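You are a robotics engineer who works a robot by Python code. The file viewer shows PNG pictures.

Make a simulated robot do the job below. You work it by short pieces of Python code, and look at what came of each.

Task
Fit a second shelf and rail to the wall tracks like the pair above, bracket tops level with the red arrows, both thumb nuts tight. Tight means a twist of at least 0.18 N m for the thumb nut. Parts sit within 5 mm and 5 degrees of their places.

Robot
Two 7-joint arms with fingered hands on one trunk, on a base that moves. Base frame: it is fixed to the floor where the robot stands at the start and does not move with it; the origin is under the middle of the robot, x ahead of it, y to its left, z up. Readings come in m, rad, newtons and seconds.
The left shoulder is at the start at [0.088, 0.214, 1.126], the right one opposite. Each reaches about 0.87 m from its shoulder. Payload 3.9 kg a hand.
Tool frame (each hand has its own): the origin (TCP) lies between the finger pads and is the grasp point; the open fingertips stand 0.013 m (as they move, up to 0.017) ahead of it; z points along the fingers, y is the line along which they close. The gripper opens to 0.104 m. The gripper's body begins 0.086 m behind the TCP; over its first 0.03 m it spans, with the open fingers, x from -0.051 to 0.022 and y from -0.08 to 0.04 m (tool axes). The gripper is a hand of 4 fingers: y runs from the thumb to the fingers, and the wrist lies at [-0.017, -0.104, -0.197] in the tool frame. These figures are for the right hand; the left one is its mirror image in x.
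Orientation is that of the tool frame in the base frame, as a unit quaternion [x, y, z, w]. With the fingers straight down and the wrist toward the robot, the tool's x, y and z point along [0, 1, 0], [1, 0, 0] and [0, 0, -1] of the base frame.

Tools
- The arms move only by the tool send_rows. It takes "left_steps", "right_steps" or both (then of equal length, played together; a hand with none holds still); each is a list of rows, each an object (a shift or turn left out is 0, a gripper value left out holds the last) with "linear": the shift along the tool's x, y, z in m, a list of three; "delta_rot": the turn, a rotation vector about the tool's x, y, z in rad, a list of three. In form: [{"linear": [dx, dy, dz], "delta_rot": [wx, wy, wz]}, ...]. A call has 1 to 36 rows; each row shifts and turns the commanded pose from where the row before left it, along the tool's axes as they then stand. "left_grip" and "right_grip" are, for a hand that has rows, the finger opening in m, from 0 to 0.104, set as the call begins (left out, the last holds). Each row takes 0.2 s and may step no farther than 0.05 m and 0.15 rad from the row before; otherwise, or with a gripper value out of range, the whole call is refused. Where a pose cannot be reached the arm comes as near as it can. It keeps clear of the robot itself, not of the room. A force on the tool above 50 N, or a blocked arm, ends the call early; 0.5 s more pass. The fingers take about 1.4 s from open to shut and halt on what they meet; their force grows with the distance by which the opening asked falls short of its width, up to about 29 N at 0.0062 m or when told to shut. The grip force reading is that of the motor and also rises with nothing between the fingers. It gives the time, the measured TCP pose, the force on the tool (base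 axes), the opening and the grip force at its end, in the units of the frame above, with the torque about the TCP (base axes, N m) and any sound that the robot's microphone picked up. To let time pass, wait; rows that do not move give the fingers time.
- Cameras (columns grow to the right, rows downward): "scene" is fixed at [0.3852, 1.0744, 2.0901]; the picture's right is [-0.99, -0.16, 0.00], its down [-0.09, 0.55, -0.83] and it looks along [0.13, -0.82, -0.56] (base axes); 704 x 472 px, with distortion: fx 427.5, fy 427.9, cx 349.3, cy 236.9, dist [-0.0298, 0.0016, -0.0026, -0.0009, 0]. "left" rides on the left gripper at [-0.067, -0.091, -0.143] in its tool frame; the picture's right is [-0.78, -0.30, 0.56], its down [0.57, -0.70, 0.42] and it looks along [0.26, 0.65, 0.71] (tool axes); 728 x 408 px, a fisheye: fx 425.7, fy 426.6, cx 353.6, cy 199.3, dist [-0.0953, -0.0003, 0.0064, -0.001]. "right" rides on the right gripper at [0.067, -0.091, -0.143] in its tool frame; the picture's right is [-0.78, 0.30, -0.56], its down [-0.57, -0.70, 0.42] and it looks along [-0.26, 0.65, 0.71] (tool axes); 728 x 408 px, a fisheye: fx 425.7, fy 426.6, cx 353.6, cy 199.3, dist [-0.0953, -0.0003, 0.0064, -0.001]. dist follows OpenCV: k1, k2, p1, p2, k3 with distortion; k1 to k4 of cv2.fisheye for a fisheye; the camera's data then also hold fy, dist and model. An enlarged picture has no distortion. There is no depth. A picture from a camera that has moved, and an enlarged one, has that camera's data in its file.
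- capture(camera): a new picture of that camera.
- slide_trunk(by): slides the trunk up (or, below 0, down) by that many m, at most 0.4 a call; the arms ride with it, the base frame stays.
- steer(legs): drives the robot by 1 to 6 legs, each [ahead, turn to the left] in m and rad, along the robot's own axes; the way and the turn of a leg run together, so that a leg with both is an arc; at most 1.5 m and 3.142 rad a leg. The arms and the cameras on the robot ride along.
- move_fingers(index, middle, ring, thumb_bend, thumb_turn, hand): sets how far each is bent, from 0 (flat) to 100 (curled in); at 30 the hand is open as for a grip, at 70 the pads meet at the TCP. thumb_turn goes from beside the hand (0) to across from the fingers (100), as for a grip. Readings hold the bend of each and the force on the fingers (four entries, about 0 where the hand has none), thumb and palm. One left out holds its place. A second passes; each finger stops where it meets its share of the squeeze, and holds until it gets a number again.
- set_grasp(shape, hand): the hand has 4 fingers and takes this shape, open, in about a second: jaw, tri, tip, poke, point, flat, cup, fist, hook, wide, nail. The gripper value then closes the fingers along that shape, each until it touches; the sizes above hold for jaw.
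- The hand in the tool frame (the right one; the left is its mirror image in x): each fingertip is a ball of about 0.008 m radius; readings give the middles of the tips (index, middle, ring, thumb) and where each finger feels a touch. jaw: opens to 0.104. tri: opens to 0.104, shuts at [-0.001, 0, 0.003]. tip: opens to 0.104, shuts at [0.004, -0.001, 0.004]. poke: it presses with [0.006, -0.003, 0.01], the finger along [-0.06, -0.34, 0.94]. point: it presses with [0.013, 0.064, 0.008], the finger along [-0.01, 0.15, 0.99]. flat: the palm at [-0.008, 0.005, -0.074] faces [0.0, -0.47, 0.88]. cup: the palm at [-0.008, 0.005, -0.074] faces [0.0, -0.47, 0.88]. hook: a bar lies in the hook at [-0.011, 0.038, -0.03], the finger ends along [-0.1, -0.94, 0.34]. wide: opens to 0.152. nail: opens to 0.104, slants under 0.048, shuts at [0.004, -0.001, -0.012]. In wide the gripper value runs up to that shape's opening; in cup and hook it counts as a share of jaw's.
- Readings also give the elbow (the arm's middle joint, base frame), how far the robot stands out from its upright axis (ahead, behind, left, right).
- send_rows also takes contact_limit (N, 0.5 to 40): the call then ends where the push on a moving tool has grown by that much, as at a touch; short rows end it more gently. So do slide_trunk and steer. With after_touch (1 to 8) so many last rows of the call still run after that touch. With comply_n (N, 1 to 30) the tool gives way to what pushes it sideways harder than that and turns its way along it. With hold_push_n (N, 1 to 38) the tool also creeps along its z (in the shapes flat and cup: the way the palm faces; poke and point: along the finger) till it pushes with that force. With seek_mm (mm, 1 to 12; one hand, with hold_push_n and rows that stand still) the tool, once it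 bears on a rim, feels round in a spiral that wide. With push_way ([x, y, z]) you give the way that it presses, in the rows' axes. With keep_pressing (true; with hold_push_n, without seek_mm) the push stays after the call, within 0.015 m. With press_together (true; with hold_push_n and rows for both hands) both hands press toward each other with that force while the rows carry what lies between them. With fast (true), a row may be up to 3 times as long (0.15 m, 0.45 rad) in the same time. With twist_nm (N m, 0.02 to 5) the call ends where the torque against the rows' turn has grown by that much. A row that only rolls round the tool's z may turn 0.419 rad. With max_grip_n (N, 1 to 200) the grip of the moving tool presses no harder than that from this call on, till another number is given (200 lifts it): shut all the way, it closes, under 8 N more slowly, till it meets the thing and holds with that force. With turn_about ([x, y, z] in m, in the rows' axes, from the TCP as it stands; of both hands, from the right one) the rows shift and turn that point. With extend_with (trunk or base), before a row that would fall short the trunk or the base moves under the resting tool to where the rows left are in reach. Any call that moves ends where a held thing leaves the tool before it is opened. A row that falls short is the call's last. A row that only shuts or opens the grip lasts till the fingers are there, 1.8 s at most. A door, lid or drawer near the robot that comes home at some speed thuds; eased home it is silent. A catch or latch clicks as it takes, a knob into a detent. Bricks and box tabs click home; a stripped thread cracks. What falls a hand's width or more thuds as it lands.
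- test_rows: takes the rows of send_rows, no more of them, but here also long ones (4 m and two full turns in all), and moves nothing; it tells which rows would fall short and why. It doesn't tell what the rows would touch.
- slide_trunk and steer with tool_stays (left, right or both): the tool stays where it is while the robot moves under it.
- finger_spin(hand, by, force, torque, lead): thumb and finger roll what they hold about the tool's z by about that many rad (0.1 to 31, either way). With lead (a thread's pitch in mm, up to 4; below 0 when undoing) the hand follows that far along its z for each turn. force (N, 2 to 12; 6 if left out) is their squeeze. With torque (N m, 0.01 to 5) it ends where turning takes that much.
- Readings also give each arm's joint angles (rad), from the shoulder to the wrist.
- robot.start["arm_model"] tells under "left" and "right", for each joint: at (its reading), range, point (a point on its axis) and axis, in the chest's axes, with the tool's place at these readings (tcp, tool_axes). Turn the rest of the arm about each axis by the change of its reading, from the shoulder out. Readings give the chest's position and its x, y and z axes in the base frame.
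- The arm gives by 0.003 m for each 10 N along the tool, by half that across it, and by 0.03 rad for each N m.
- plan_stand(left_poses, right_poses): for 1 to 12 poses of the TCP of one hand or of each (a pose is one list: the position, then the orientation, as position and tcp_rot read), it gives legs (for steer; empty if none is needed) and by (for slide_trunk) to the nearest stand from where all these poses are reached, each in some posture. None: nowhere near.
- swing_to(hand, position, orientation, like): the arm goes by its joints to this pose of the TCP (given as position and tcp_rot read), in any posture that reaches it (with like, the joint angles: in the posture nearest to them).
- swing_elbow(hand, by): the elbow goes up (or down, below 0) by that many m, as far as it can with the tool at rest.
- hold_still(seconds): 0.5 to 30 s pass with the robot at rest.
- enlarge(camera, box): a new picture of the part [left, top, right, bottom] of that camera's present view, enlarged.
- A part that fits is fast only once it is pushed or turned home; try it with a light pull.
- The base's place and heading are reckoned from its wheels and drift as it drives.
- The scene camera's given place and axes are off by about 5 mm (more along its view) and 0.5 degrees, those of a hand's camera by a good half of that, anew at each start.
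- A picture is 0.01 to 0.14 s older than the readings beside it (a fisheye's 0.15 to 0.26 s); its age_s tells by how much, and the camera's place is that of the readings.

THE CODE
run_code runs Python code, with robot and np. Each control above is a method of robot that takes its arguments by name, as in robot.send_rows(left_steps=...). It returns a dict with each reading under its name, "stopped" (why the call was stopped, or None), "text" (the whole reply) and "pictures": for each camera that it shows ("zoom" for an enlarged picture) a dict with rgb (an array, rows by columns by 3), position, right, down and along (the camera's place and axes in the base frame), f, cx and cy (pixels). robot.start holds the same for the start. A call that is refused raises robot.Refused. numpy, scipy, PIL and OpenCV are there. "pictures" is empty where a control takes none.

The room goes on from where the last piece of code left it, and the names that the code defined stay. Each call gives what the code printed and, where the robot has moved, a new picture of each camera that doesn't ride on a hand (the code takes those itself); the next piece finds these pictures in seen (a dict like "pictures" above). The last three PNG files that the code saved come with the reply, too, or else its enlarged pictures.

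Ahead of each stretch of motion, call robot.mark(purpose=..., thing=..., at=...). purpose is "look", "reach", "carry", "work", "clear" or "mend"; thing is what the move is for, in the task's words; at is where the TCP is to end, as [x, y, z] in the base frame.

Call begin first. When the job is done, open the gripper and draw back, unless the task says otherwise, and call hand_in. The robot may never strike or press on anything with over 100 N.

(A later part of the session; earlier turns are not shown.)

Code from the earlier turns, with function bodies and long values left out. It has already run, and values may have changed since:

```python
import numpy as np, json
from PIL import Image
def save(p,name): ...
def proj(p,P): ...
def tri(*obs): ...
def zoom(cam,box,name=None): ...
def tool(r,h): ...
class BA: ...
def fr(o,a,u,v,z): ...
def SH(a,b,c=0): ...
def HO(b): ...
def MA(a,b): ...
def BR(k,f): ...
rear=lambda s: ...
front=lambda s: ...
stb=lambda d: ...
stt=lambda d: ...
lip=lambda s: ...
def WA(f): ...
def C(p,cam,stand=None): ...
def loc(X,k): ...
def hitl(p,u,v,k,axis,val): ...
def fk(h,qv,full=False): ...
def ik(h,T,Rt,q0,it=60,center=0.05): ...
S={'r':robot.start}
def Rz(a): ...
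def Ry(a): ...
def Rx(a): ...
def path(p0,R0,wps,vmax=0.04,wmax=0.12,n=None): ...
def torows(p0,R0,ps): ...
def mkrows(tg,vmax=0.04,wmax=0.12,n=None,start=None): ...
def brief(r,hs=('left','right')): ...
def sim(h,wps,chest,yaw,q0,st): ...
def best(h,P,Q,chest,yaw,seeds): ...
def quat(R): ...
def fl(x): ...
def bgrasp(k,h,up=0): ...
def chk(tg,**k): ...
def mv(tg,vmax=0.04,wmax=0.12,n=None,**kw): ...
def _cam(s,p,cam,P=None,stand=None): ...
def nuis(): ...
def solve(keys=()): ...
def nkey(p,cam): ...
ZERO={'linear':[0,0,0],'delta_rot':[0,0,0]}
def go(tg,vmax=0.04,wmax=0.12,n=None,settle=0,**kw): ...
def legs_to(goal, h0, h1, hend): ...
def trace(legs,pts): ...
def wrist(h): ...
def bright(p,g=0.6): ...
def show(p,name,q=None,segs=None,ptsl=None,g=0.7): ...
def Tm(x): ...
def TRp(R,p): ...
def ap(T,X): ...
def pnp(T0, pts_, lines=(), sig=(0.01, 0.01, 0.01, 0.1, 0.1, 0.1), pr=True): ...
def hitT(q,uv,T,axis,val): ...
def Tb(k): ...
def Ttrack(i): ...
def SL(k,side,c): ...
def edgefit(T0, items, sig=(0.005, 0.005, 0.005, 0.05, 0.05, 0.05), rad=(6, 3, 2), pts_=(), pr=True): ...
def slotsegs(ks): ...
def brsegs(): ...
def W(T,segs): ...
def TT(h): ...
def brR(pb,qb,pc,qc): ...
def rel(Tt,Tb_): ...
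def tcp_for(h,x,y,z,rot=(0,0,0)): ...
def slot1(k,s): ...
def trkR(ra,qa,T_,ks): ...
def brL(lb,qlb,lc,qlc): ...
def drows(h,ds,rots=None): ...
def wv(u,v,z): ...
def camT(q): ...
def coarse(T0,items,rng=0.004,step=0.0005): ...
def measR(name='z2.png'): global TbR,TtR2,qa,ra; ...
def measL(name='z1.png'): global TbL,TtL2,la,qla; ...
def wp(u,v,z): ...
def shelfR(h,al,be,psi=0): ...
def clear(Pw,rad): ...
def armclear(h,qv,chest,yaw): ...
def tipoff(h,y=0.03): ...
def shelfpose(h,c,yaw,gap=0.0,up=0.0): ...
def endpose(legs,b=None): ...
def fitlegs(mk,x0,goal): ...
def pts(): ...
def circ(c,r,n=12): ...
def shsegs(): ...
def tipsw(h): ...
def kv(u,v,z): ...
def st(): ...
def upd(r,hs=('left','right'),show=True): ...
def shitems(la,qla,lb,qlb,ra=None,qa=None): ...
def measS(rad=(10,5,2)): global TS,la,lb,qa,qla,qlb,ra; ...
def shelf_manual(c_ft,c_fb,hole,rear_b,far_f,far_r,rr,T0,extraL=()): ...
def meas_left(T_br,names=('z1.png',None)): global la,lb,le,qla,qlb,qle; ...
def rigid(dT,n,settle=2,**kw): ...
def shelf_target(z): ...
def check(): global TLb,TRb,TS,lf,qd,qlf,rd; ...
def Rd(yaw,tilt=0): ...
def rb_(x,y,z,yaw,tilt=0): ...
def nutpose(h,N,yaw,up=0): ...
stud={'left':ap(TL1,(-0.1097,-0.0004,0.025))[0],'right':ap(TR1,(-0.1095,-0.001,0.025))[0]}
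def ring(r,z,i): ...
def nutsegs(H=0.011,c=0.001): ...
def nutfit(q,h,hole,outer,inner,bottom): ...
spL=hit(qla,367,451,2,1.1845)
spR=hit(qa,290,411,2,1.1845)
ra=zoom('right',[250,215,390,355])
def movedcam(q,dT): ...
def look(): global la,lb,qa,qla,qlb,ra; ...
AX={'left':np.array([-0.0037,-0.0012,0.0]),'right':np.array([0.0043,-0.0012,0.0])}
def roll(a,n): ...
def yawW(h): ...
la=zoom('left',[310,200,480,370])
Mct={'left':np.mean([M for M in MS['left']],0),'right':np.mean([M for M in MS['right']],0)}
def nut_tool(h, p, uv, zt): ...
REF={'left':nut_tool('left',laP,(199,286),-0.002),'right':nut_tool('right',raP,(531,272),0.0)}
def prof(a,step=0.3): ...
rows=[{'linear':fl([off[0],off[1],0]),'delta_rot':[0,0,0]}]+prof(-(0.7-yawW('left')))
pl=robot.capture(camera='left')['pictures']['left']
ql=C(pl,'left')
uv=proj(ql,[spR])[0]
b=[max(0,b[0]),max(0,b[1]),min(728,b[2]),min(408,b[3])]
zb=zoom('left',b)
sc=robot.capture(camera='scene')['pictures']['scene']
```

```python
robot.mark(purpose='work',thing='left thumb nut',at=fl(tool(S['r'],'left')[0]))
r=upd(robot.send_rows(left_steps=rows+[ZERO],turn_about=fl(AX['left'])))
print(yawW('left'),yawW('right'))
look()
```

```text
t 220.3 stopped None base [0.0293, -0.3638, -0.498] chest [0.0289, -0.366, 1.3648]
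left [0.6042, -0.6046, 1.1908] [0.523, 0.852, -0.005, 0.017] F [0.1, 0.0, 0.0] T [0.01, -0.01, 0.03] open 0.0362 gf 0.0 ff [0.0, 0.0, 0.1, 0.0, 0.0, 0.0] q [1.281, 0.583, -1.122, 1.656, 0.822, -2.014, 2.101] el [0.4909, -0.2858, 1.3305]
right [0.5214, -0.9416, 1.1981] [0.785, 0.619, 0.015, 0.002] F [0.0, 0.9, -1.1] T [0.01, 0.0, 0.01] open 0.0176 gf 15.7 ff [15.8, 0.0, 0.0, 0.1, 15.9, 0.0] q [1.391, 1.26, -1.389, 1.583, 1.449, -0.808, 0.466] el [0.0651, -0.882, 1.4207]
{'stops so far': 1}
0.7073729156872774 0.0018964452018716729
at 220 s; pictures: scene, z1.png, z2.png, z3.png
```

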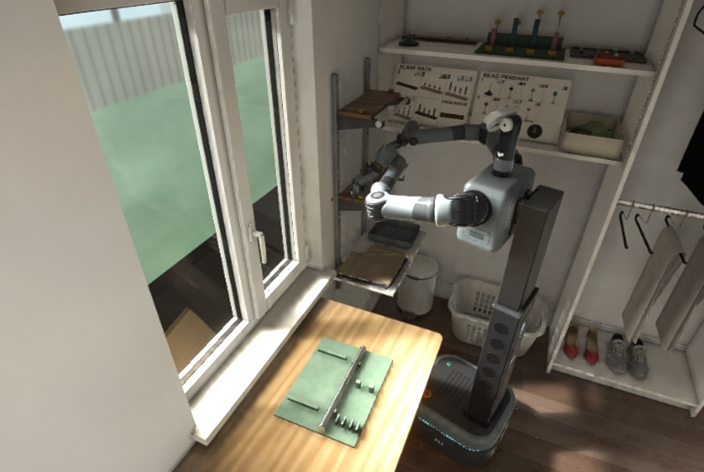

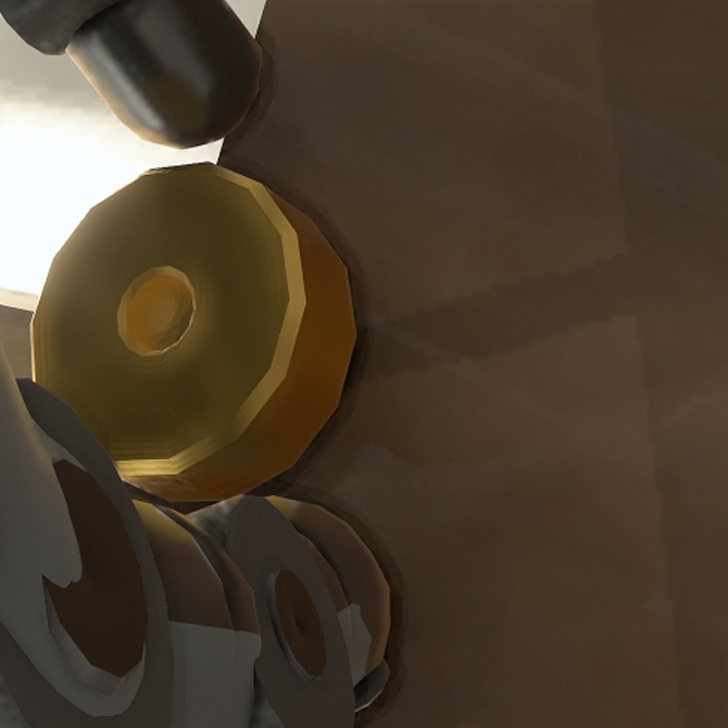

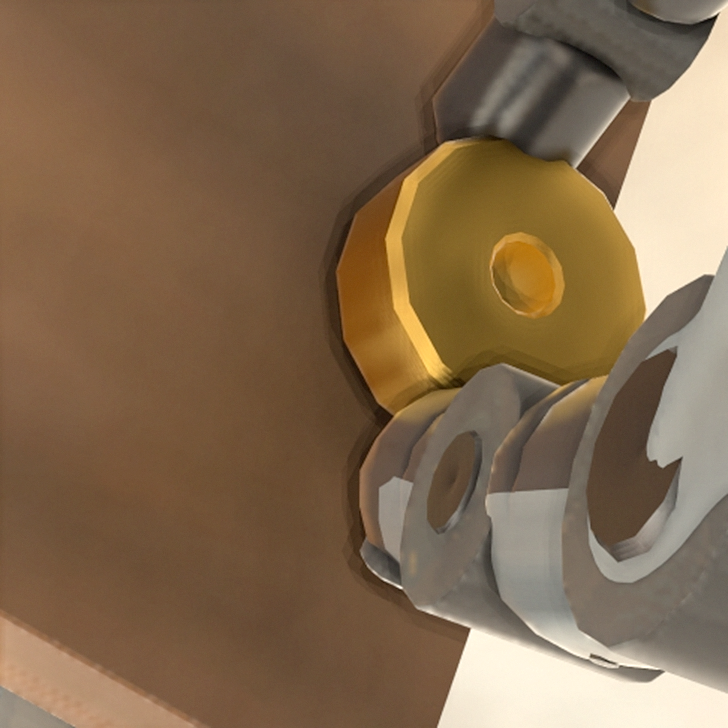

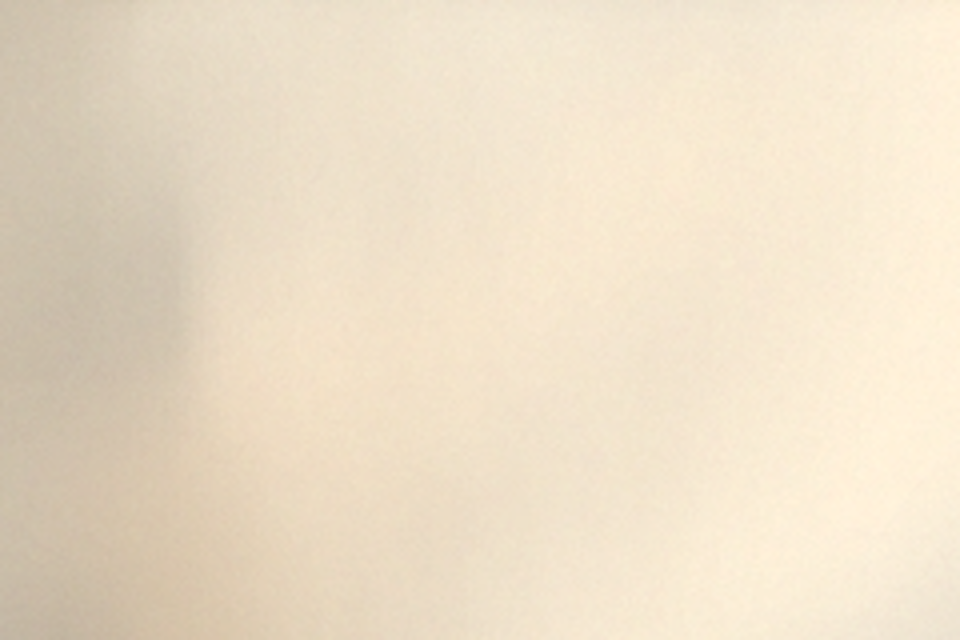

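```python
for zt in (-0.002,-0.003,-0.004,-0.005,-0.006):
    print(zt, nut_tool('left',la,(156,310),zt)*1e3, nut_tool('left',la,(191,260),zt)*1e3, nut_tool('left',la,(199,286),zt)*1e3)
p,R=tool(S['r'],'left'); print(R[:,2], p+R@AX['left'])
print(Mct['left'], la['f'], la['cx'], la['cy'])
print(la['position'],la['right'],la['down'],la['along'])
```

```text
-0.002 [-1.2686  0.216  -2.    ] [-6.0284  2.4724 -2.    ] [-5.8664 -0.1725 -2.    ]
-0.003 [-1.7366 -0.4227 -3.    ] [-6.462   1.8174 -3.    ] [-6.3012 -0.8084 -3.    ]
-0.004 [-2.2046 -1.0615 -4.    ] [-6.8956  1.1623 -4.    ] [-6.736  -1.4444 -4.    ]
-0.005 [-2.6727 -1.7003 -5.    ] [-7.3293  0.5072 -5.    ] [-7.1708 -2.0803 -5.    ]
-0.006 [-3.1407 -2.339  -6.    ] [-7.7629 -0.1478 -6.    ] [-7.6056 -2.7163 -6.    ]
[ 0.0237 -0.0263 -0.9994] [ 0.6048 -0.6084  1.1909]
[[-0.7772  0.5697  0.2674 -0.0661]
 [-0.2938 -0.7042  0.6463 -0.0882]
 [ 0.5565  0.4237  0.7147 -0.1404]
 [ 0.      0.      0.      1.    ]] 2001.8 147.9 -74.4
[ 0.5504 -0.7017  1.3371] [ 0.0985 -0.8396 -0.5342] [-0.8745  0.1831 -0.4491] [ 0.475   0.5113 -0.7162]
at 220 s; pictures: none, as the robot has not moved
```

```python
def trows(h,a,n,dz=0.,lin=(0,0,0)):
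    w=np.ones(n); w[0]=w[-1]=0.5; w/=w.sum(); out=[]; done=0.
    for x in w:
        da=a*x; l=AX[h]-Rz(da)@AX[h]+np.array([0,0,dz*x])+Rz(-done)@np.array(lin,float)*x; done+=da
        out.append({'linear':fl(l),'delta_rot':[0,0,float(da)]})
    return out
def touch(r,h): return r.get(h+'_touch')
r=upd(robot.send_rows(left_steps=[{'linear':[0.0015,0.0003,-0.001],'delta_rot':[0,0,0]},ZERO,ZERO],left_grip=0.0,max_grip_n=14))
print(touch(r,'left'),r.get('left_mean force'),r['left_fingertips'])
look()
```

```text
t 221.3 stopped None base [0.0293, -0.3638, -0.498] chest [0.0293, -0.3654, 1.3617]
left [0.6057, -0.6032, 1.1916] [0.523, 0.852, -0.005, 0.017] F [0.9, -1.0, 0.2] T [0.04, -0.03, 0.01] open 0.0228 gf 13.9 ff [4.1, 0.0, 0.1, 0.0, 4.0, 0.0] q [1.302, 0.6, -1.14, 1.669, 0.852, -2.007, 2.115] el [0.4894, -0.2831, 1.3327]
right [0.5219, -0.941, 1.197] [0.785, 0.619, 0.014, 0.001] F [-0.2, 0.9, -1.3] T [-0.02, 0.03, -0.01] open 0.0176 gf 16.5 ff [16.0, 0.1, 0.0, 0.0, 15.9, 0.1] q [1.393, 1.26, -1.388, 1.583, 1.454, -0.813, 0.464] el [0.064, -0.8818, 1.4175]
{'stops so far': 1}
[[-0.0087, 0.0114, 0.004], None, None, [-0.0008, -0.0152, 0.0042]] [-0.09, -0.28, 0.03] [[-0.0086, 0.016, 0.0035], [0.011, -0.0033, -0.0459], [0.0303, -0.0068, -0.0545], [-0.0005, -0.022, 0.003]]
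at 221 s; pictures: scene, z1.png, z2.png, z3.png
```

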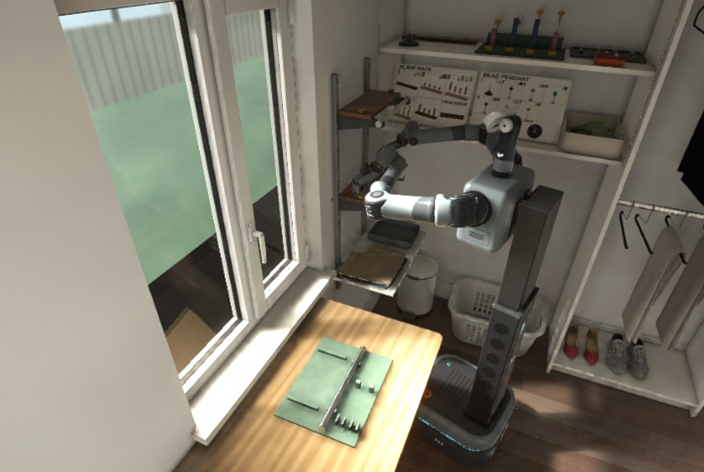

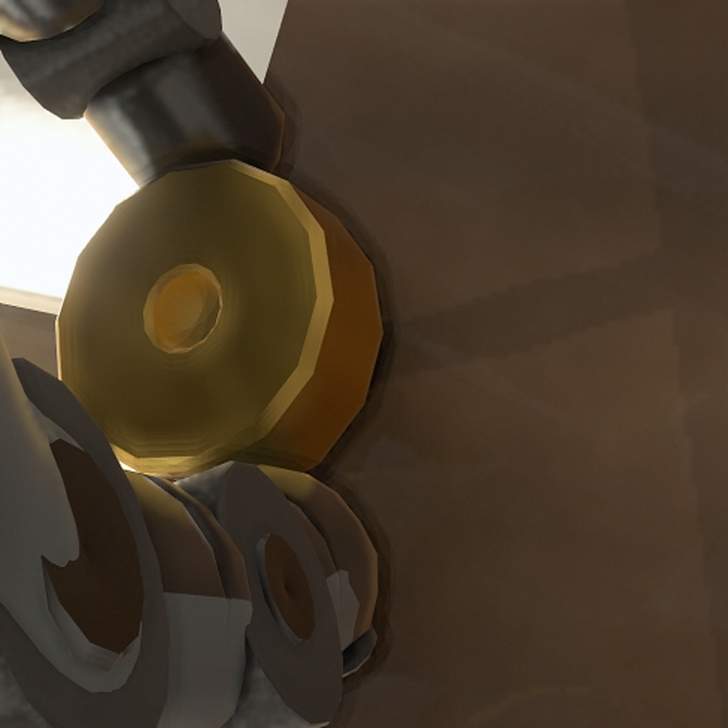

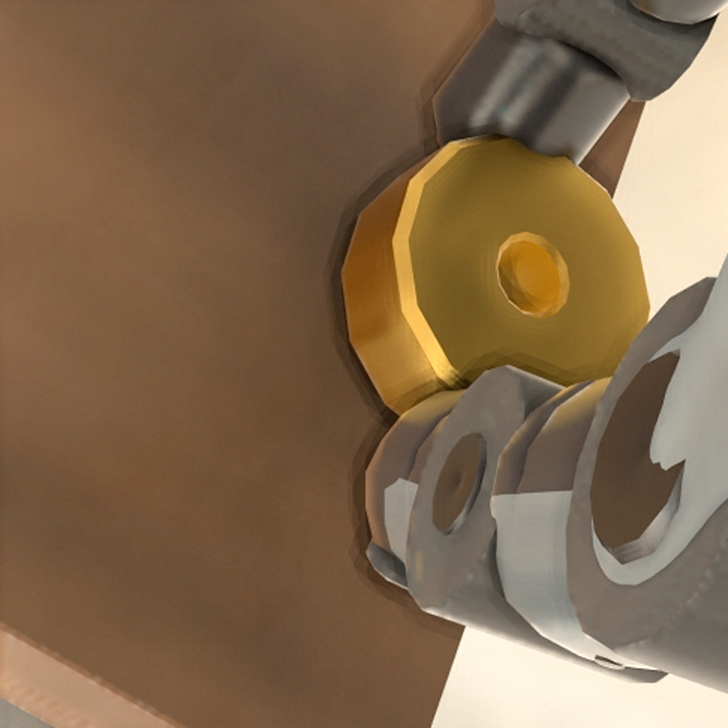

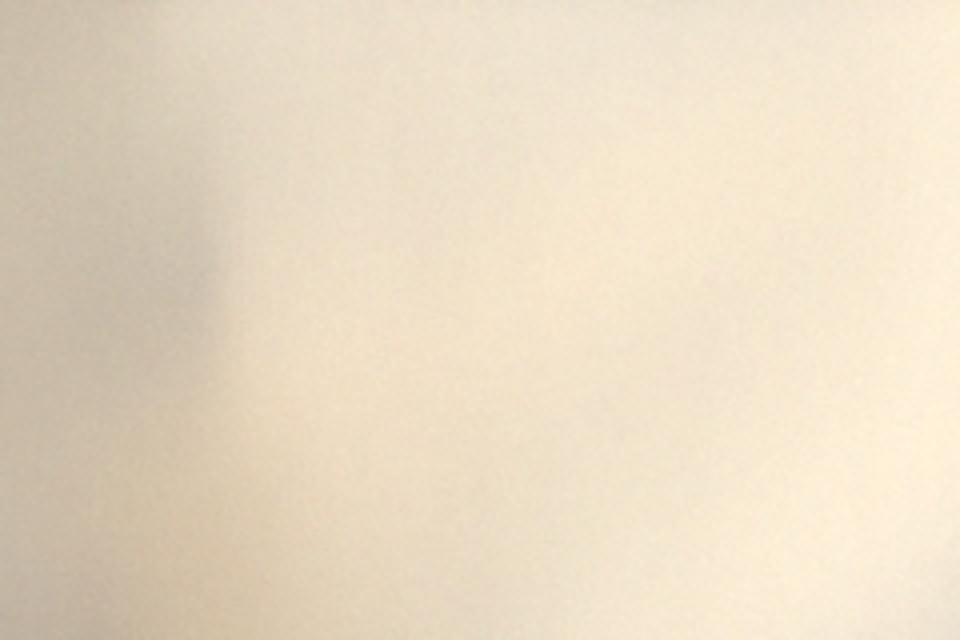

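```python
AX['left']=np.array([-0.0045,-0.0017,0]); AX['right']=np.array([0.0044,-0.001,0])
L=trows('left',yawW('left')+1.6,10)+[ZERO]*2; Rr=trows('right',yawW('right')+1.5,10)+[ZERO]*2
t=robot.test_rows(left_steps=L,right_steps=Rr)['text']; print(t)
if 'every row is in reach' in t and 'short' not in t:
    robot.mark(purpose='work',thing='both thumb nuts',at=fl(tool(S['r'],'left')[0]))
    r=upd(robot.send_rows(left_steps=L,right_steps=Rr,hold_push_n=2,twist_nm=0.15))
    print(r['text'])
    print(yawW('left'),yawW('right'))
    look()
```

```text
every row is in reach
left fingertips at the last pose, as now bent (base frame): [[0.597, -0.624, 1.189], [0.62, -0.609, 1.239], [0.639, -0.611, 1.249], [0.615, -0.59, 1.19]]
right fingertips at the last pose, as now bent (base frame): [[0.524, -0.954, 1.192], [0.506, -0.934, 1.253], [0.488, -0.929, 1.26], [0.521, -0.917, 1.194]]
t 223.8 stopped None base [0.0293, -0.3638, -0.498] chest [0.0271, -0.365, 1.3621]
left [0.6083, -0.6112, 1.1911] [0.991, -0.136, 0.013, 0.013] F [-1.1, 0.7, 2.5] T [-0.03, 0.06, 0.05] open 0.021 gf 14.3 ff [13.8, 0.0, 0.1, 0.0, 13.8, 0.0] q [1.197, 0.899, -0.932, 1.599, 1.73, -1.141, -0.499] el [0.4987, -0.1924, 1.3451]
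right [0.5179, -0.9376, 1.194] [0.996, -0.085, 0.011, -0.006] F [2.1, -2.2, 2.2] T [-0.06, 0.0, 0.04] open 0.0177 gf 15.6 ff [18.0, 0.0, 0.0, 0.0, 16.2, 0.1] q [1.466, 0.894, -1.414, 1.367, 1.101, -1.695, 2.007] el [0.162, -0.8436, 1.3994]
{'stops so far': 1}
clock: 223.8
left_position: [0.6083, -0.6112, 1.1911]
left_tcp_rot: [0.991, -0.136, 0.013, 0.013]
left_wrist_force: [-1.1, 0.7, 2.5]
left_mean force: [-2.67, 1.53, 1.39]
left_ft_torque: [-0.03, 0.06, 0.05]
left_opening: 0.021
left_gripper_force: 14.3
left_shape: tip
left_bend: [64.0, 100.0, 100.0, 60.0, 100.0]
left_finger forces: [13.8, 0.0, 0.1, 0.0, 13.8, 0.0]
left_fingertips: [[-0.0086, 0.016, 0.0035], [0.0105, -0.0023, -0.0571], [0.0297, -0.0052, -0.0635], [-0.0014, -0.021, 0.0038]]
left_touch: [[-0.0083, 0.0114, 0.0041], -, -, [-0.0011, -0.0151, 0.0028]]
left_joint angles: [1.197, 0.899, -0.932, 1.599, 1.73, -1.141, -0.499]
left_elbow: [0.4987, -0.1924, 1.3451]
right_position: [0.5179, -0.9376, 1.194]
right_tcp_rot: [0.996, -0.085, 0.011, -0.006]
right_wrist_force: [2.1, -2.2, 2.2]
right_mean force: [1.97, -2.3, 1.98]
right_ft_torque: [-0.06, 0.0, 0.04]
right_opening: 0.0177
right_gripper_force: 15.6
right_shape: tip
right_bend: [63.0, 100.0, 100.0, 62.0, 100.0]
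right_finger forces: [18.0, 0.0, 0.0, 0.0, 16.2, 0.1]
right_fingertips: [[0.0079, 0.0169, 0.0049], [-0.0109, -0.0022, -0.057], [-0.0294, -0.004, -0.0639], [0.0015, -0.0199, 0.0025]]
right_touch: [[0.0085, 0.012, 0.005], -, -, [0.0014, -0.0142, 0.0027]]
right_joint angles: [1.466, 0.894, -1.414, 1.367, 1.101, -1.695, 2.007]
right_elbow: [0.162, -0.8436, 1.3994]
left joints allow a turn about the tool's z of: [1.222, -3.665]
right joints allow a turn about the tool's z of: [0.698, -2.618]
trunk travel left (down, up): [-0.817, 0.123]
robot x, y, heading: [0.0293, -0.3638, -0.498]
stands out: [0.747, 0.238, 0.453, 0.43]
chest position: [0.0271, -0.365, 1.3621]
chest axes: [[0.8787, -0.4774, 0.0002], [0.4774, 0.8787, 0.0002], [-0.0003, -0.0001, 1.0]]
stops so far: 1
-1.6063879819591742 -1.503421894713831
at 224 s; pictures: scene, z1.png, z2.png, z3.png
```

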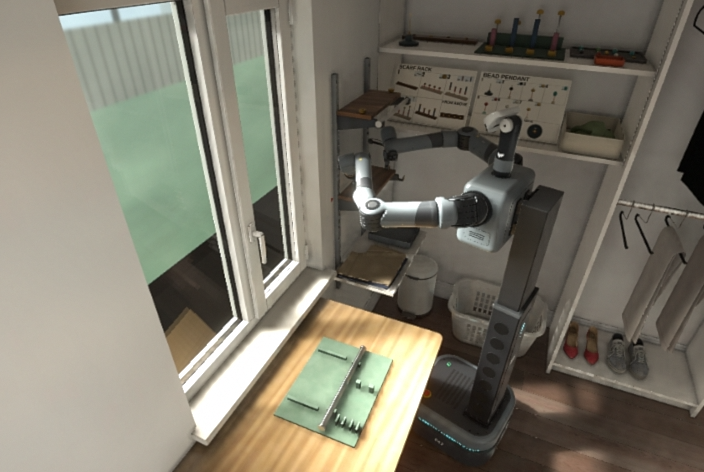

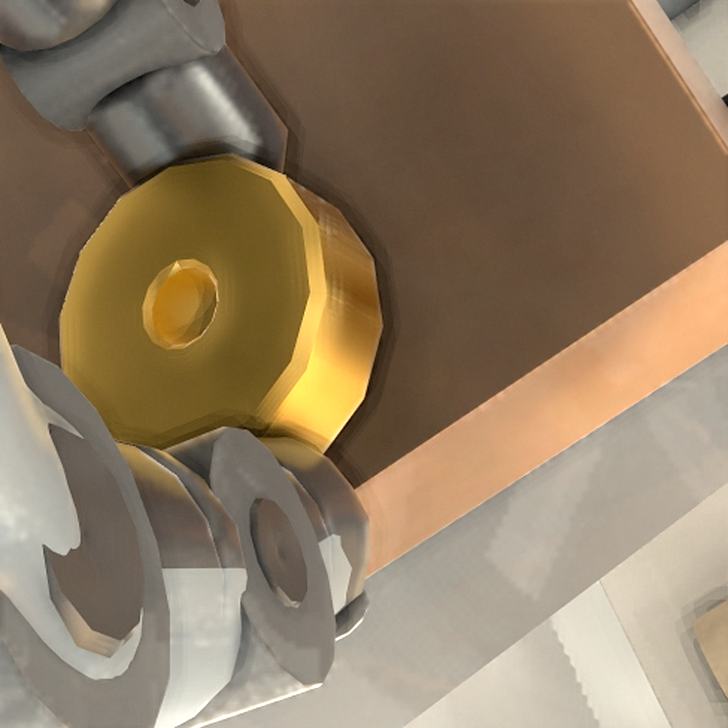

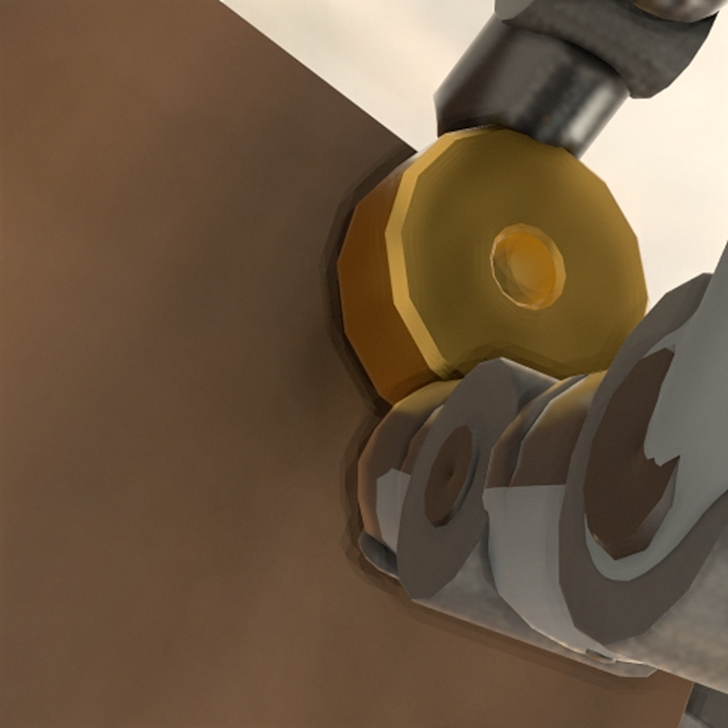

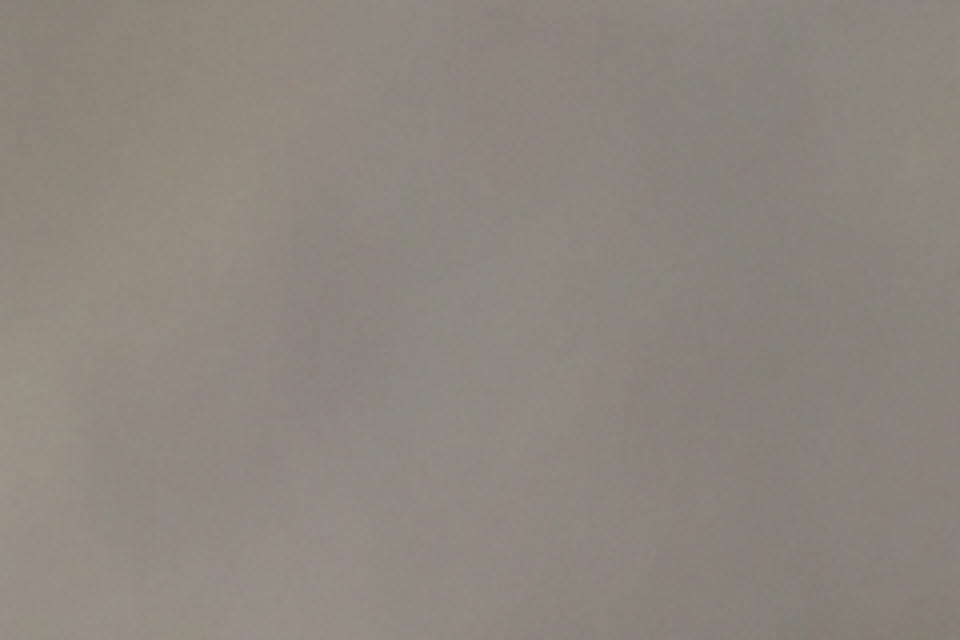

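```python
r=upd(robot.send_rows(left_steps=drows('left',[[-0.0005,0.0003,0.0016]])+[ZERO]*3,right_steps=drows('right',[[0.0004,-0.0005,0.0016]])+[ZERO]*3))
for h in ('left','right'): print(h,r[h+'_mean force'],touch(r,h))
look()
```

```text
t 224.7 stopped None base [0.0293, -0.3638, -0.498] chest [0.0283, -0.3662, 1.3611]
left [0.6081, -0.6111, 1.1916] [0.991, -0.134, 0.012, 0.012] F [-2.4, 1.1, 0.6] T [-0.07, 0.01, 0.02] open 0.0207 gf 14.1 ff [13.0, 0.0, 0.0, 0.0, 13.2, 0.0] q [1.197, 0.901, -0.93, 1.602, 1.728, -1.143, -0.492] el [0.4987, -0.1924, 1.3451]
right [0.5181, -0.9378, 1.1945] [0.997, -0.082, 0.009, -0.007] F [0.9, -0.4, -0.4] T [-0.09, -0.01, 0.0] open 0.0176 gf 15.8 ff [17.2, 0.0, 0.0, 0.0, 16.6, 0.1] q [1.466, 0.894, -1.414, 1.368, 1.103, -1.695, 2.002] el [0.1645, -0.8438, 1.4015]
{'stops so far': 1}
left [-2.15, 0.84, 0.35] [[-0.0082, 0.0117, 0.0043], None, None, [-0.0009, -0.0149, 0.0034]]
right [1.21, -1.07, -0.21] [[0.0077, 0.0117, 0.0048], None, None, [0.0025, -0.0135, 0.0026]]
at 225 s; pictures: scene, z1.png, z2.png, z3.png
```

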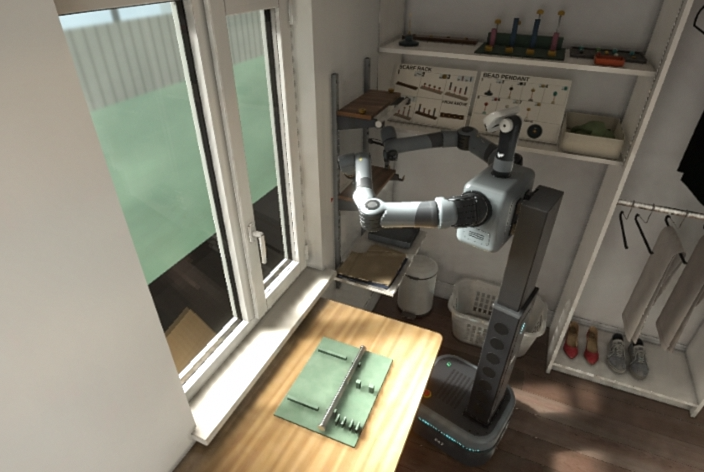

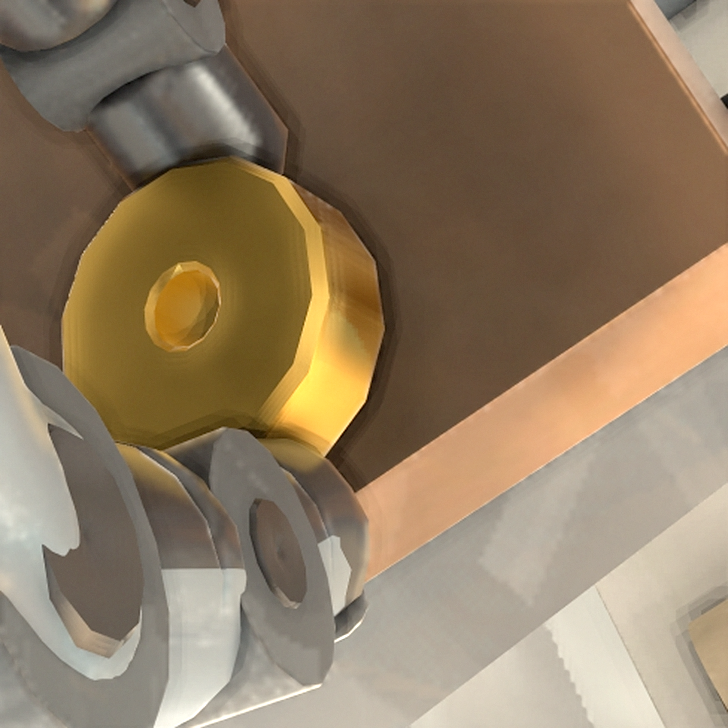

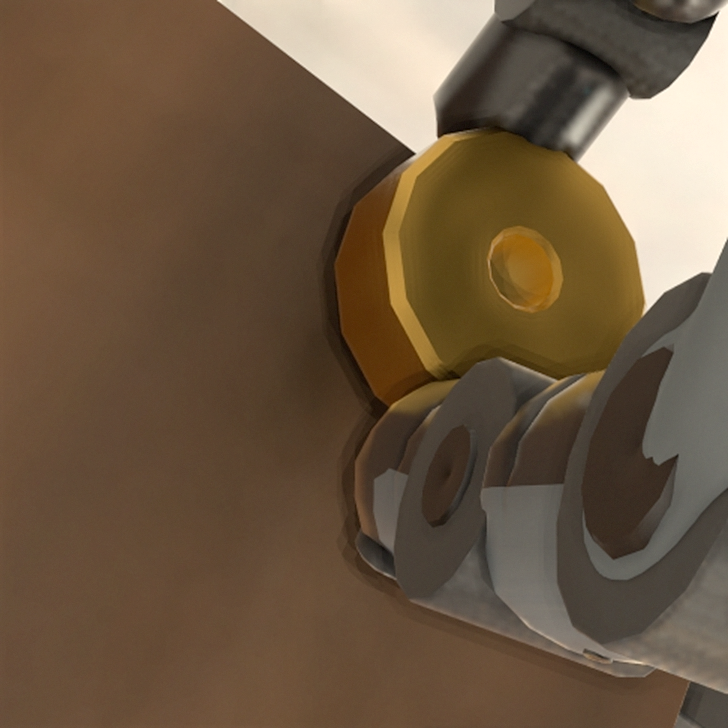

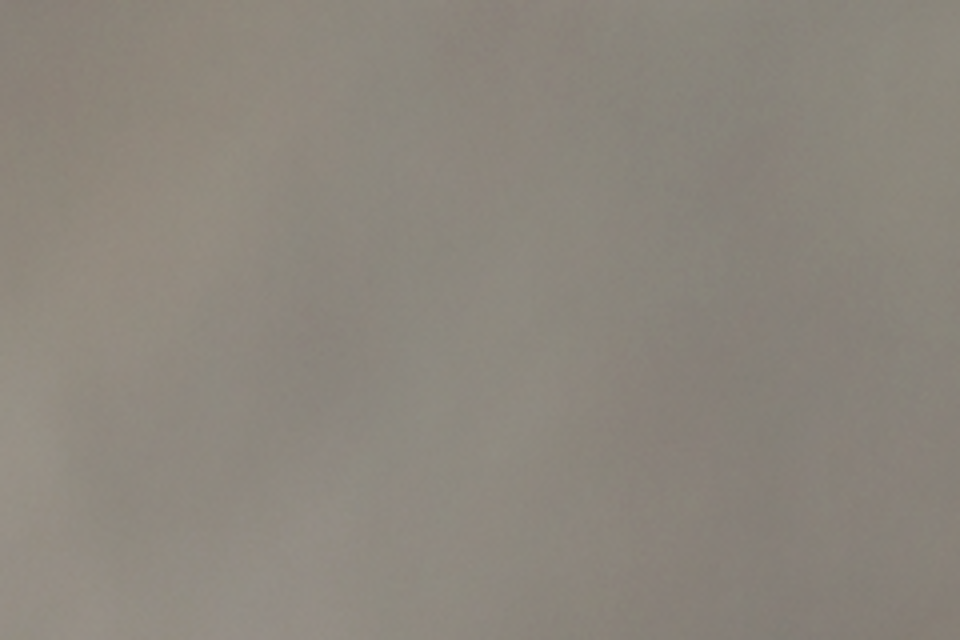

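```python
base0=(la,ra)
ST={'left':2.15,'right':2.0}; turned={'left':1.6+2.3,'right':1.5}
def status(r,hs):
    for h in hs:
        tc=r.get(h+'_touch'); mid=None
        if tc and tc[0] is not None and tc[3] is not None: mid=((np.array(tc[0])+tc[3])/2*1e3).round(1)
        print('  ',h,r[h+'_position'],'yaw %.2f'%yawW(h),'F',r.get(h+'_mean force',r[h+'_wrist_force']),'T',r[h+'_ft_torque'],'op',r[h+'_opening'],'ff',r[h+'_finger forces'][0],r[h+'_finger forces'][4],'mid',mid)
def upq(r):
    S['r']={**{k:v for k,v in S['r'].items() if 'mean force' not in k and '_touch' not in k},**r}
    extra={k:r[k] for k in r if k not in robot.start and not any(s in k for s in ('mean force','_touch','joints allow','stops so far'))}
    if extra or r['stopped']: print('!!',r['stopped'],extra)
    return r
def sendt(st,**kw):
    t=robot.test_rows(**{h+'_steps':st[h] for h in st})['text']
    if not('every row is in reach' in t and 'short' not in t): print(t); raise RuntimeError('reach')
    return upq(robot.send_rows(**{h+'_steps':st[h] for h in st},**kw))
def back(hs,dz,ang=None,lin=None):
    return sendt({h:[ZERO]+trows(h,-(ang or ST)[h],8,dz[h],(lin or {}).get(h,(0,0,0))) for h in hs},**{h+'_grip':0.037 for h in hs})
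def fwd(hs,dz,tw=0.14,ang=None,g=14):
    return sendt({h:[ZERO]+trows(h,(ang or ST)[h],8,dz[h]) for h in hs},twist_nm=tw,max_grip_n=g,**{h+'_grip':0.0 for h in hs})
HS=('left','right')
r=back(HS,{'left':-0.001,'right':-0.0005}); print(r['clock']); status(r,HS)
look()
```

```text
228.8
   left [0.6049, -0.6039, 1.1923] yaw 0.55 F [0.3, -0.5, 0.7] T [0.01, 0.0, -0.01] op 0.0361 ff 0.0 0.0 mid None
   right [0.525, -0.9405, 1.1957] yaw 0.50 F [0.4, -0.6, 0.3] T [-0.04, -0.01, 0.0] op 0.0343 ff 0.1 0.1 mid None
at 229 s; pictures: scene, z1.png, z2.png, z3.png
```

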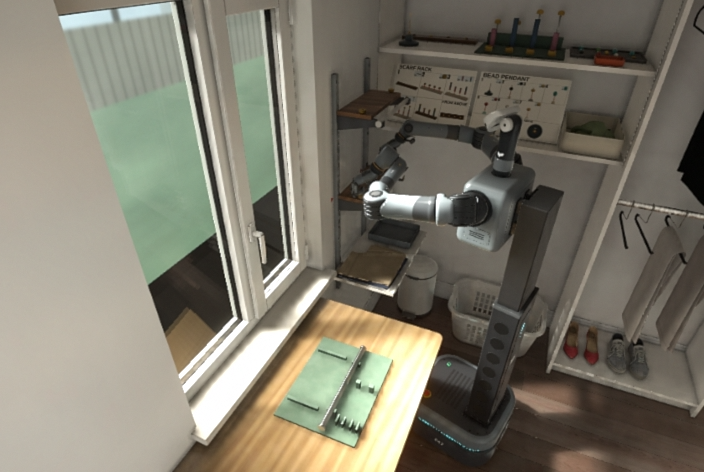

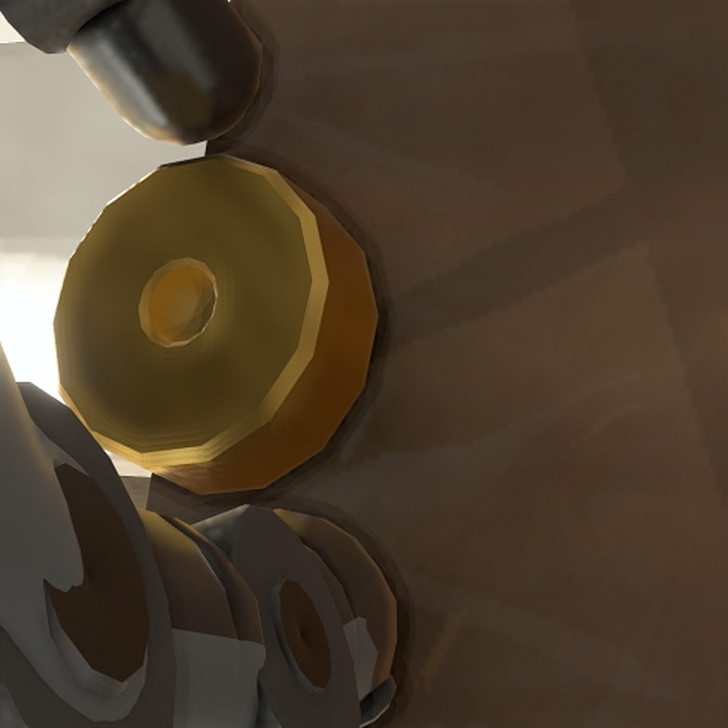

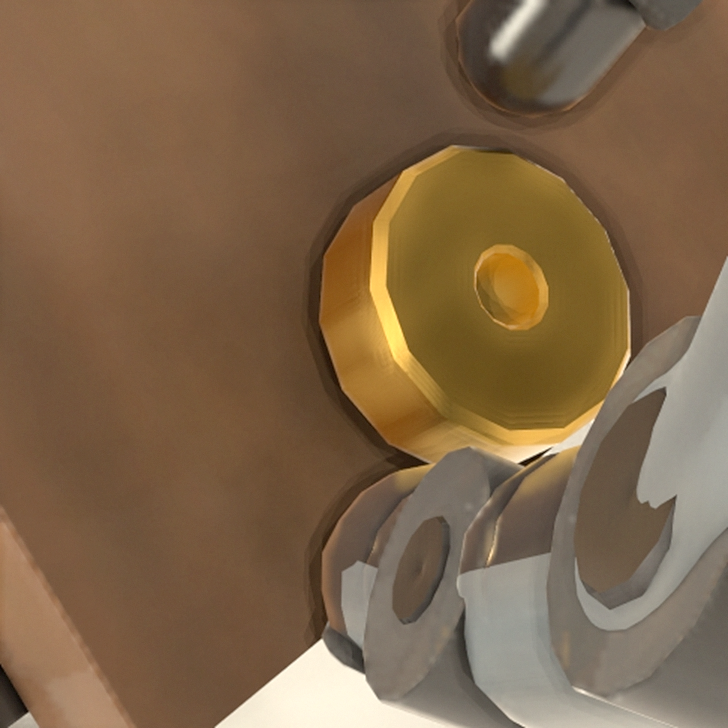

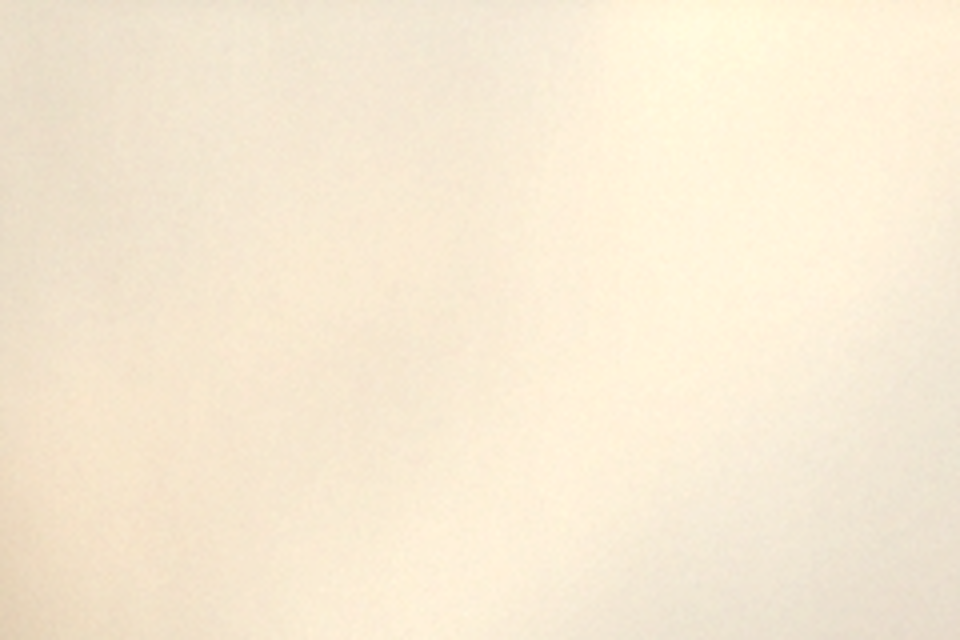

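```python
b1=(la,ra)
r=fwd(HS,{'left':0.0015,'right':0.0018}); print(r['clock']); status(r,HS)
if not r['stopped'] and abs(yawW('left')+1.6)<0.1:
    r=back(HS,{'left':-0.0013,'right':-0.0012}); print(r['clock']); status(r,HS)
    r=fwd(HS,{'left':0.0015,'right':0.0018}); print(r['clock']); status(r,HS)
look()
```

```text
231.8
   left [0.6064, -0.6105, 1.1921] yaw -1.61 F [-2.4, 1.8, 0.6] T [0.01, -0.02, 0.04] op 0.0218 ff 12.6 13.4 mid [-3.8 -2.9  3.5]
   right [0.5178, -0.9385, 1.1936] yaw -1.50 F [-0.6, -0.8, 0.8] T [-0.09, -0.03, 0.04] op 0.0232 ff 10.6 9.8 mid [ 4.2 -1.9  3.1]
234.9
   left [0.6053, -0.6049, 1.1918] yaw 0.55 F [-0.2, -0.3, 0.4] T [0.01, -0.02, -0.01] op 0.0371 ff 0.0 0.0 mid None
   right [0.5256, -0.9409, 1.1937] yaw 0.50 F [-0.5, 0.1, 0.5] T [-0.02, 0.0, 0.0] op 0.0369 ff 0.0 0.0 mid None
238.0
   left [0.6052, -0.6112, 1.1924] yaw -1.60 F [-5.3, 4.5, 0.9] T [0.05, 0.01, 0.04] op 0.0234 ff 12.3 13.6 mid [-3.2 -1.9  3.4]
   right [0.5184, -0.9394, 1.1931] yaw -1.50 F [1.5, -3.1, -0.2] T [-0.06, -0.01, 0.04] op 0.0215 ff 14.5 11.5 mid [ 3.  -1.9  3.3]
at 238 s; pictures: scene, z1.png, z2.png, z3.png
```

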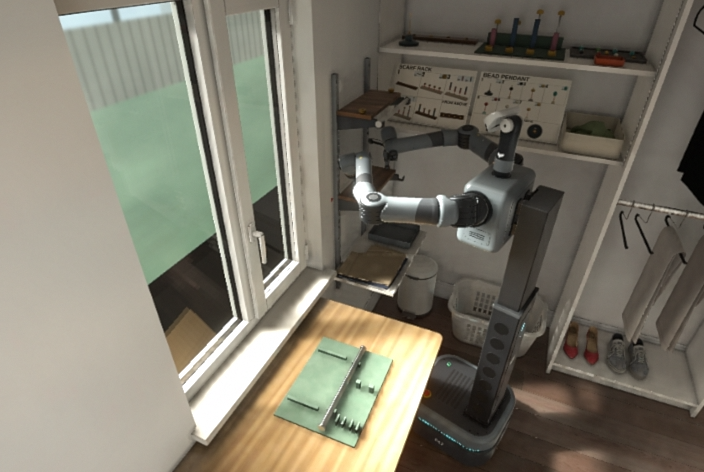

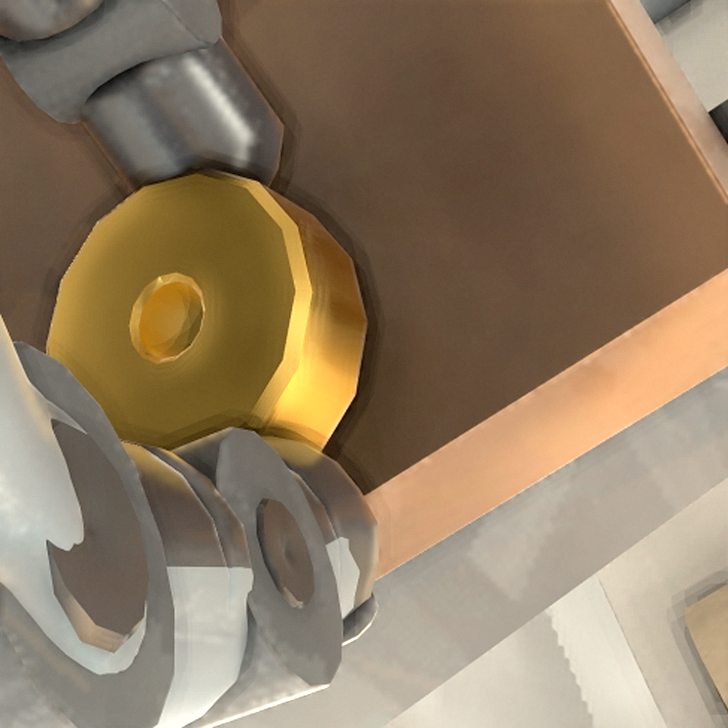

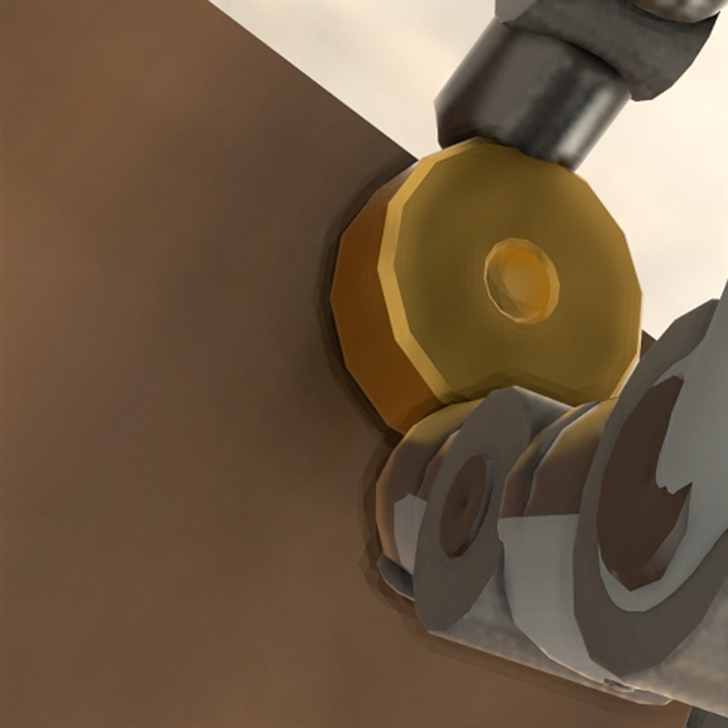

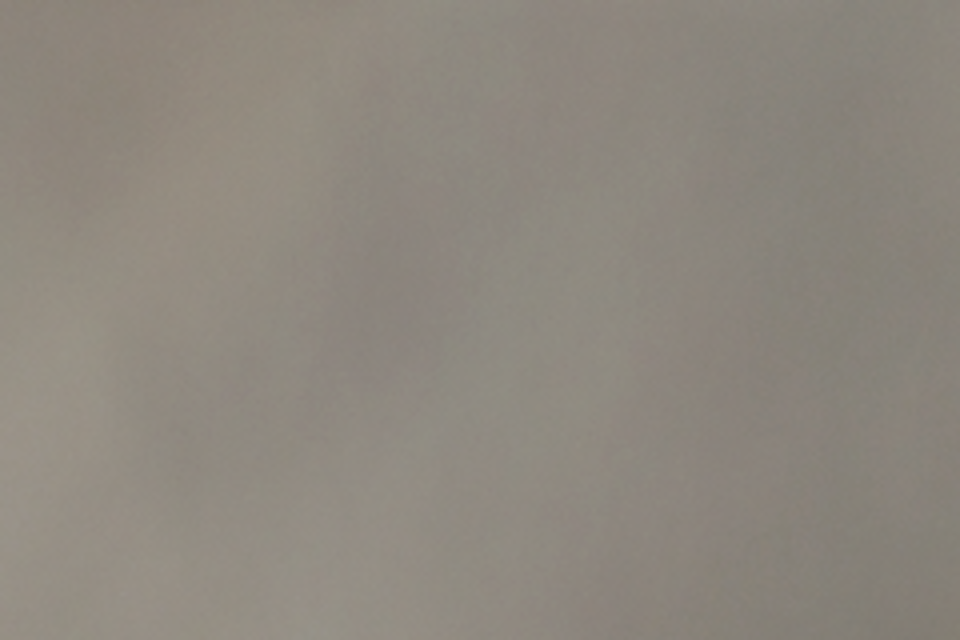

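```python
look()
A=np.hstack([bright(base0[0],0.8),bright(la,0.8)]); B=np.hstack([bright(base0[1],0.8),bright(ra,0.8)])
Image.fromarray(A).save('z1.png'); Image.fromarray(B).save('z2.png')
pl=robot.capture(camera='left')['pictures']['left']; pr=robot.capture(camera='right')['pictures']['right']
Image.fromarray(np.vstack([bright(pl,0.7),bright(pr,0.7)])).save('z3.png')
print(base0[0]['position'],la['position'],base0[1]['position'],ra['position'])
```

```text
[ 0.5642 -0.5028  1.3328] [ 0.5644 -0.502   1.3323] [ 0.5967 -0.862   1.34  ] [ 0.5959 -0.8633  1.3394]
at 238 s; pictures: z1.png, z2.png, z3.png
```

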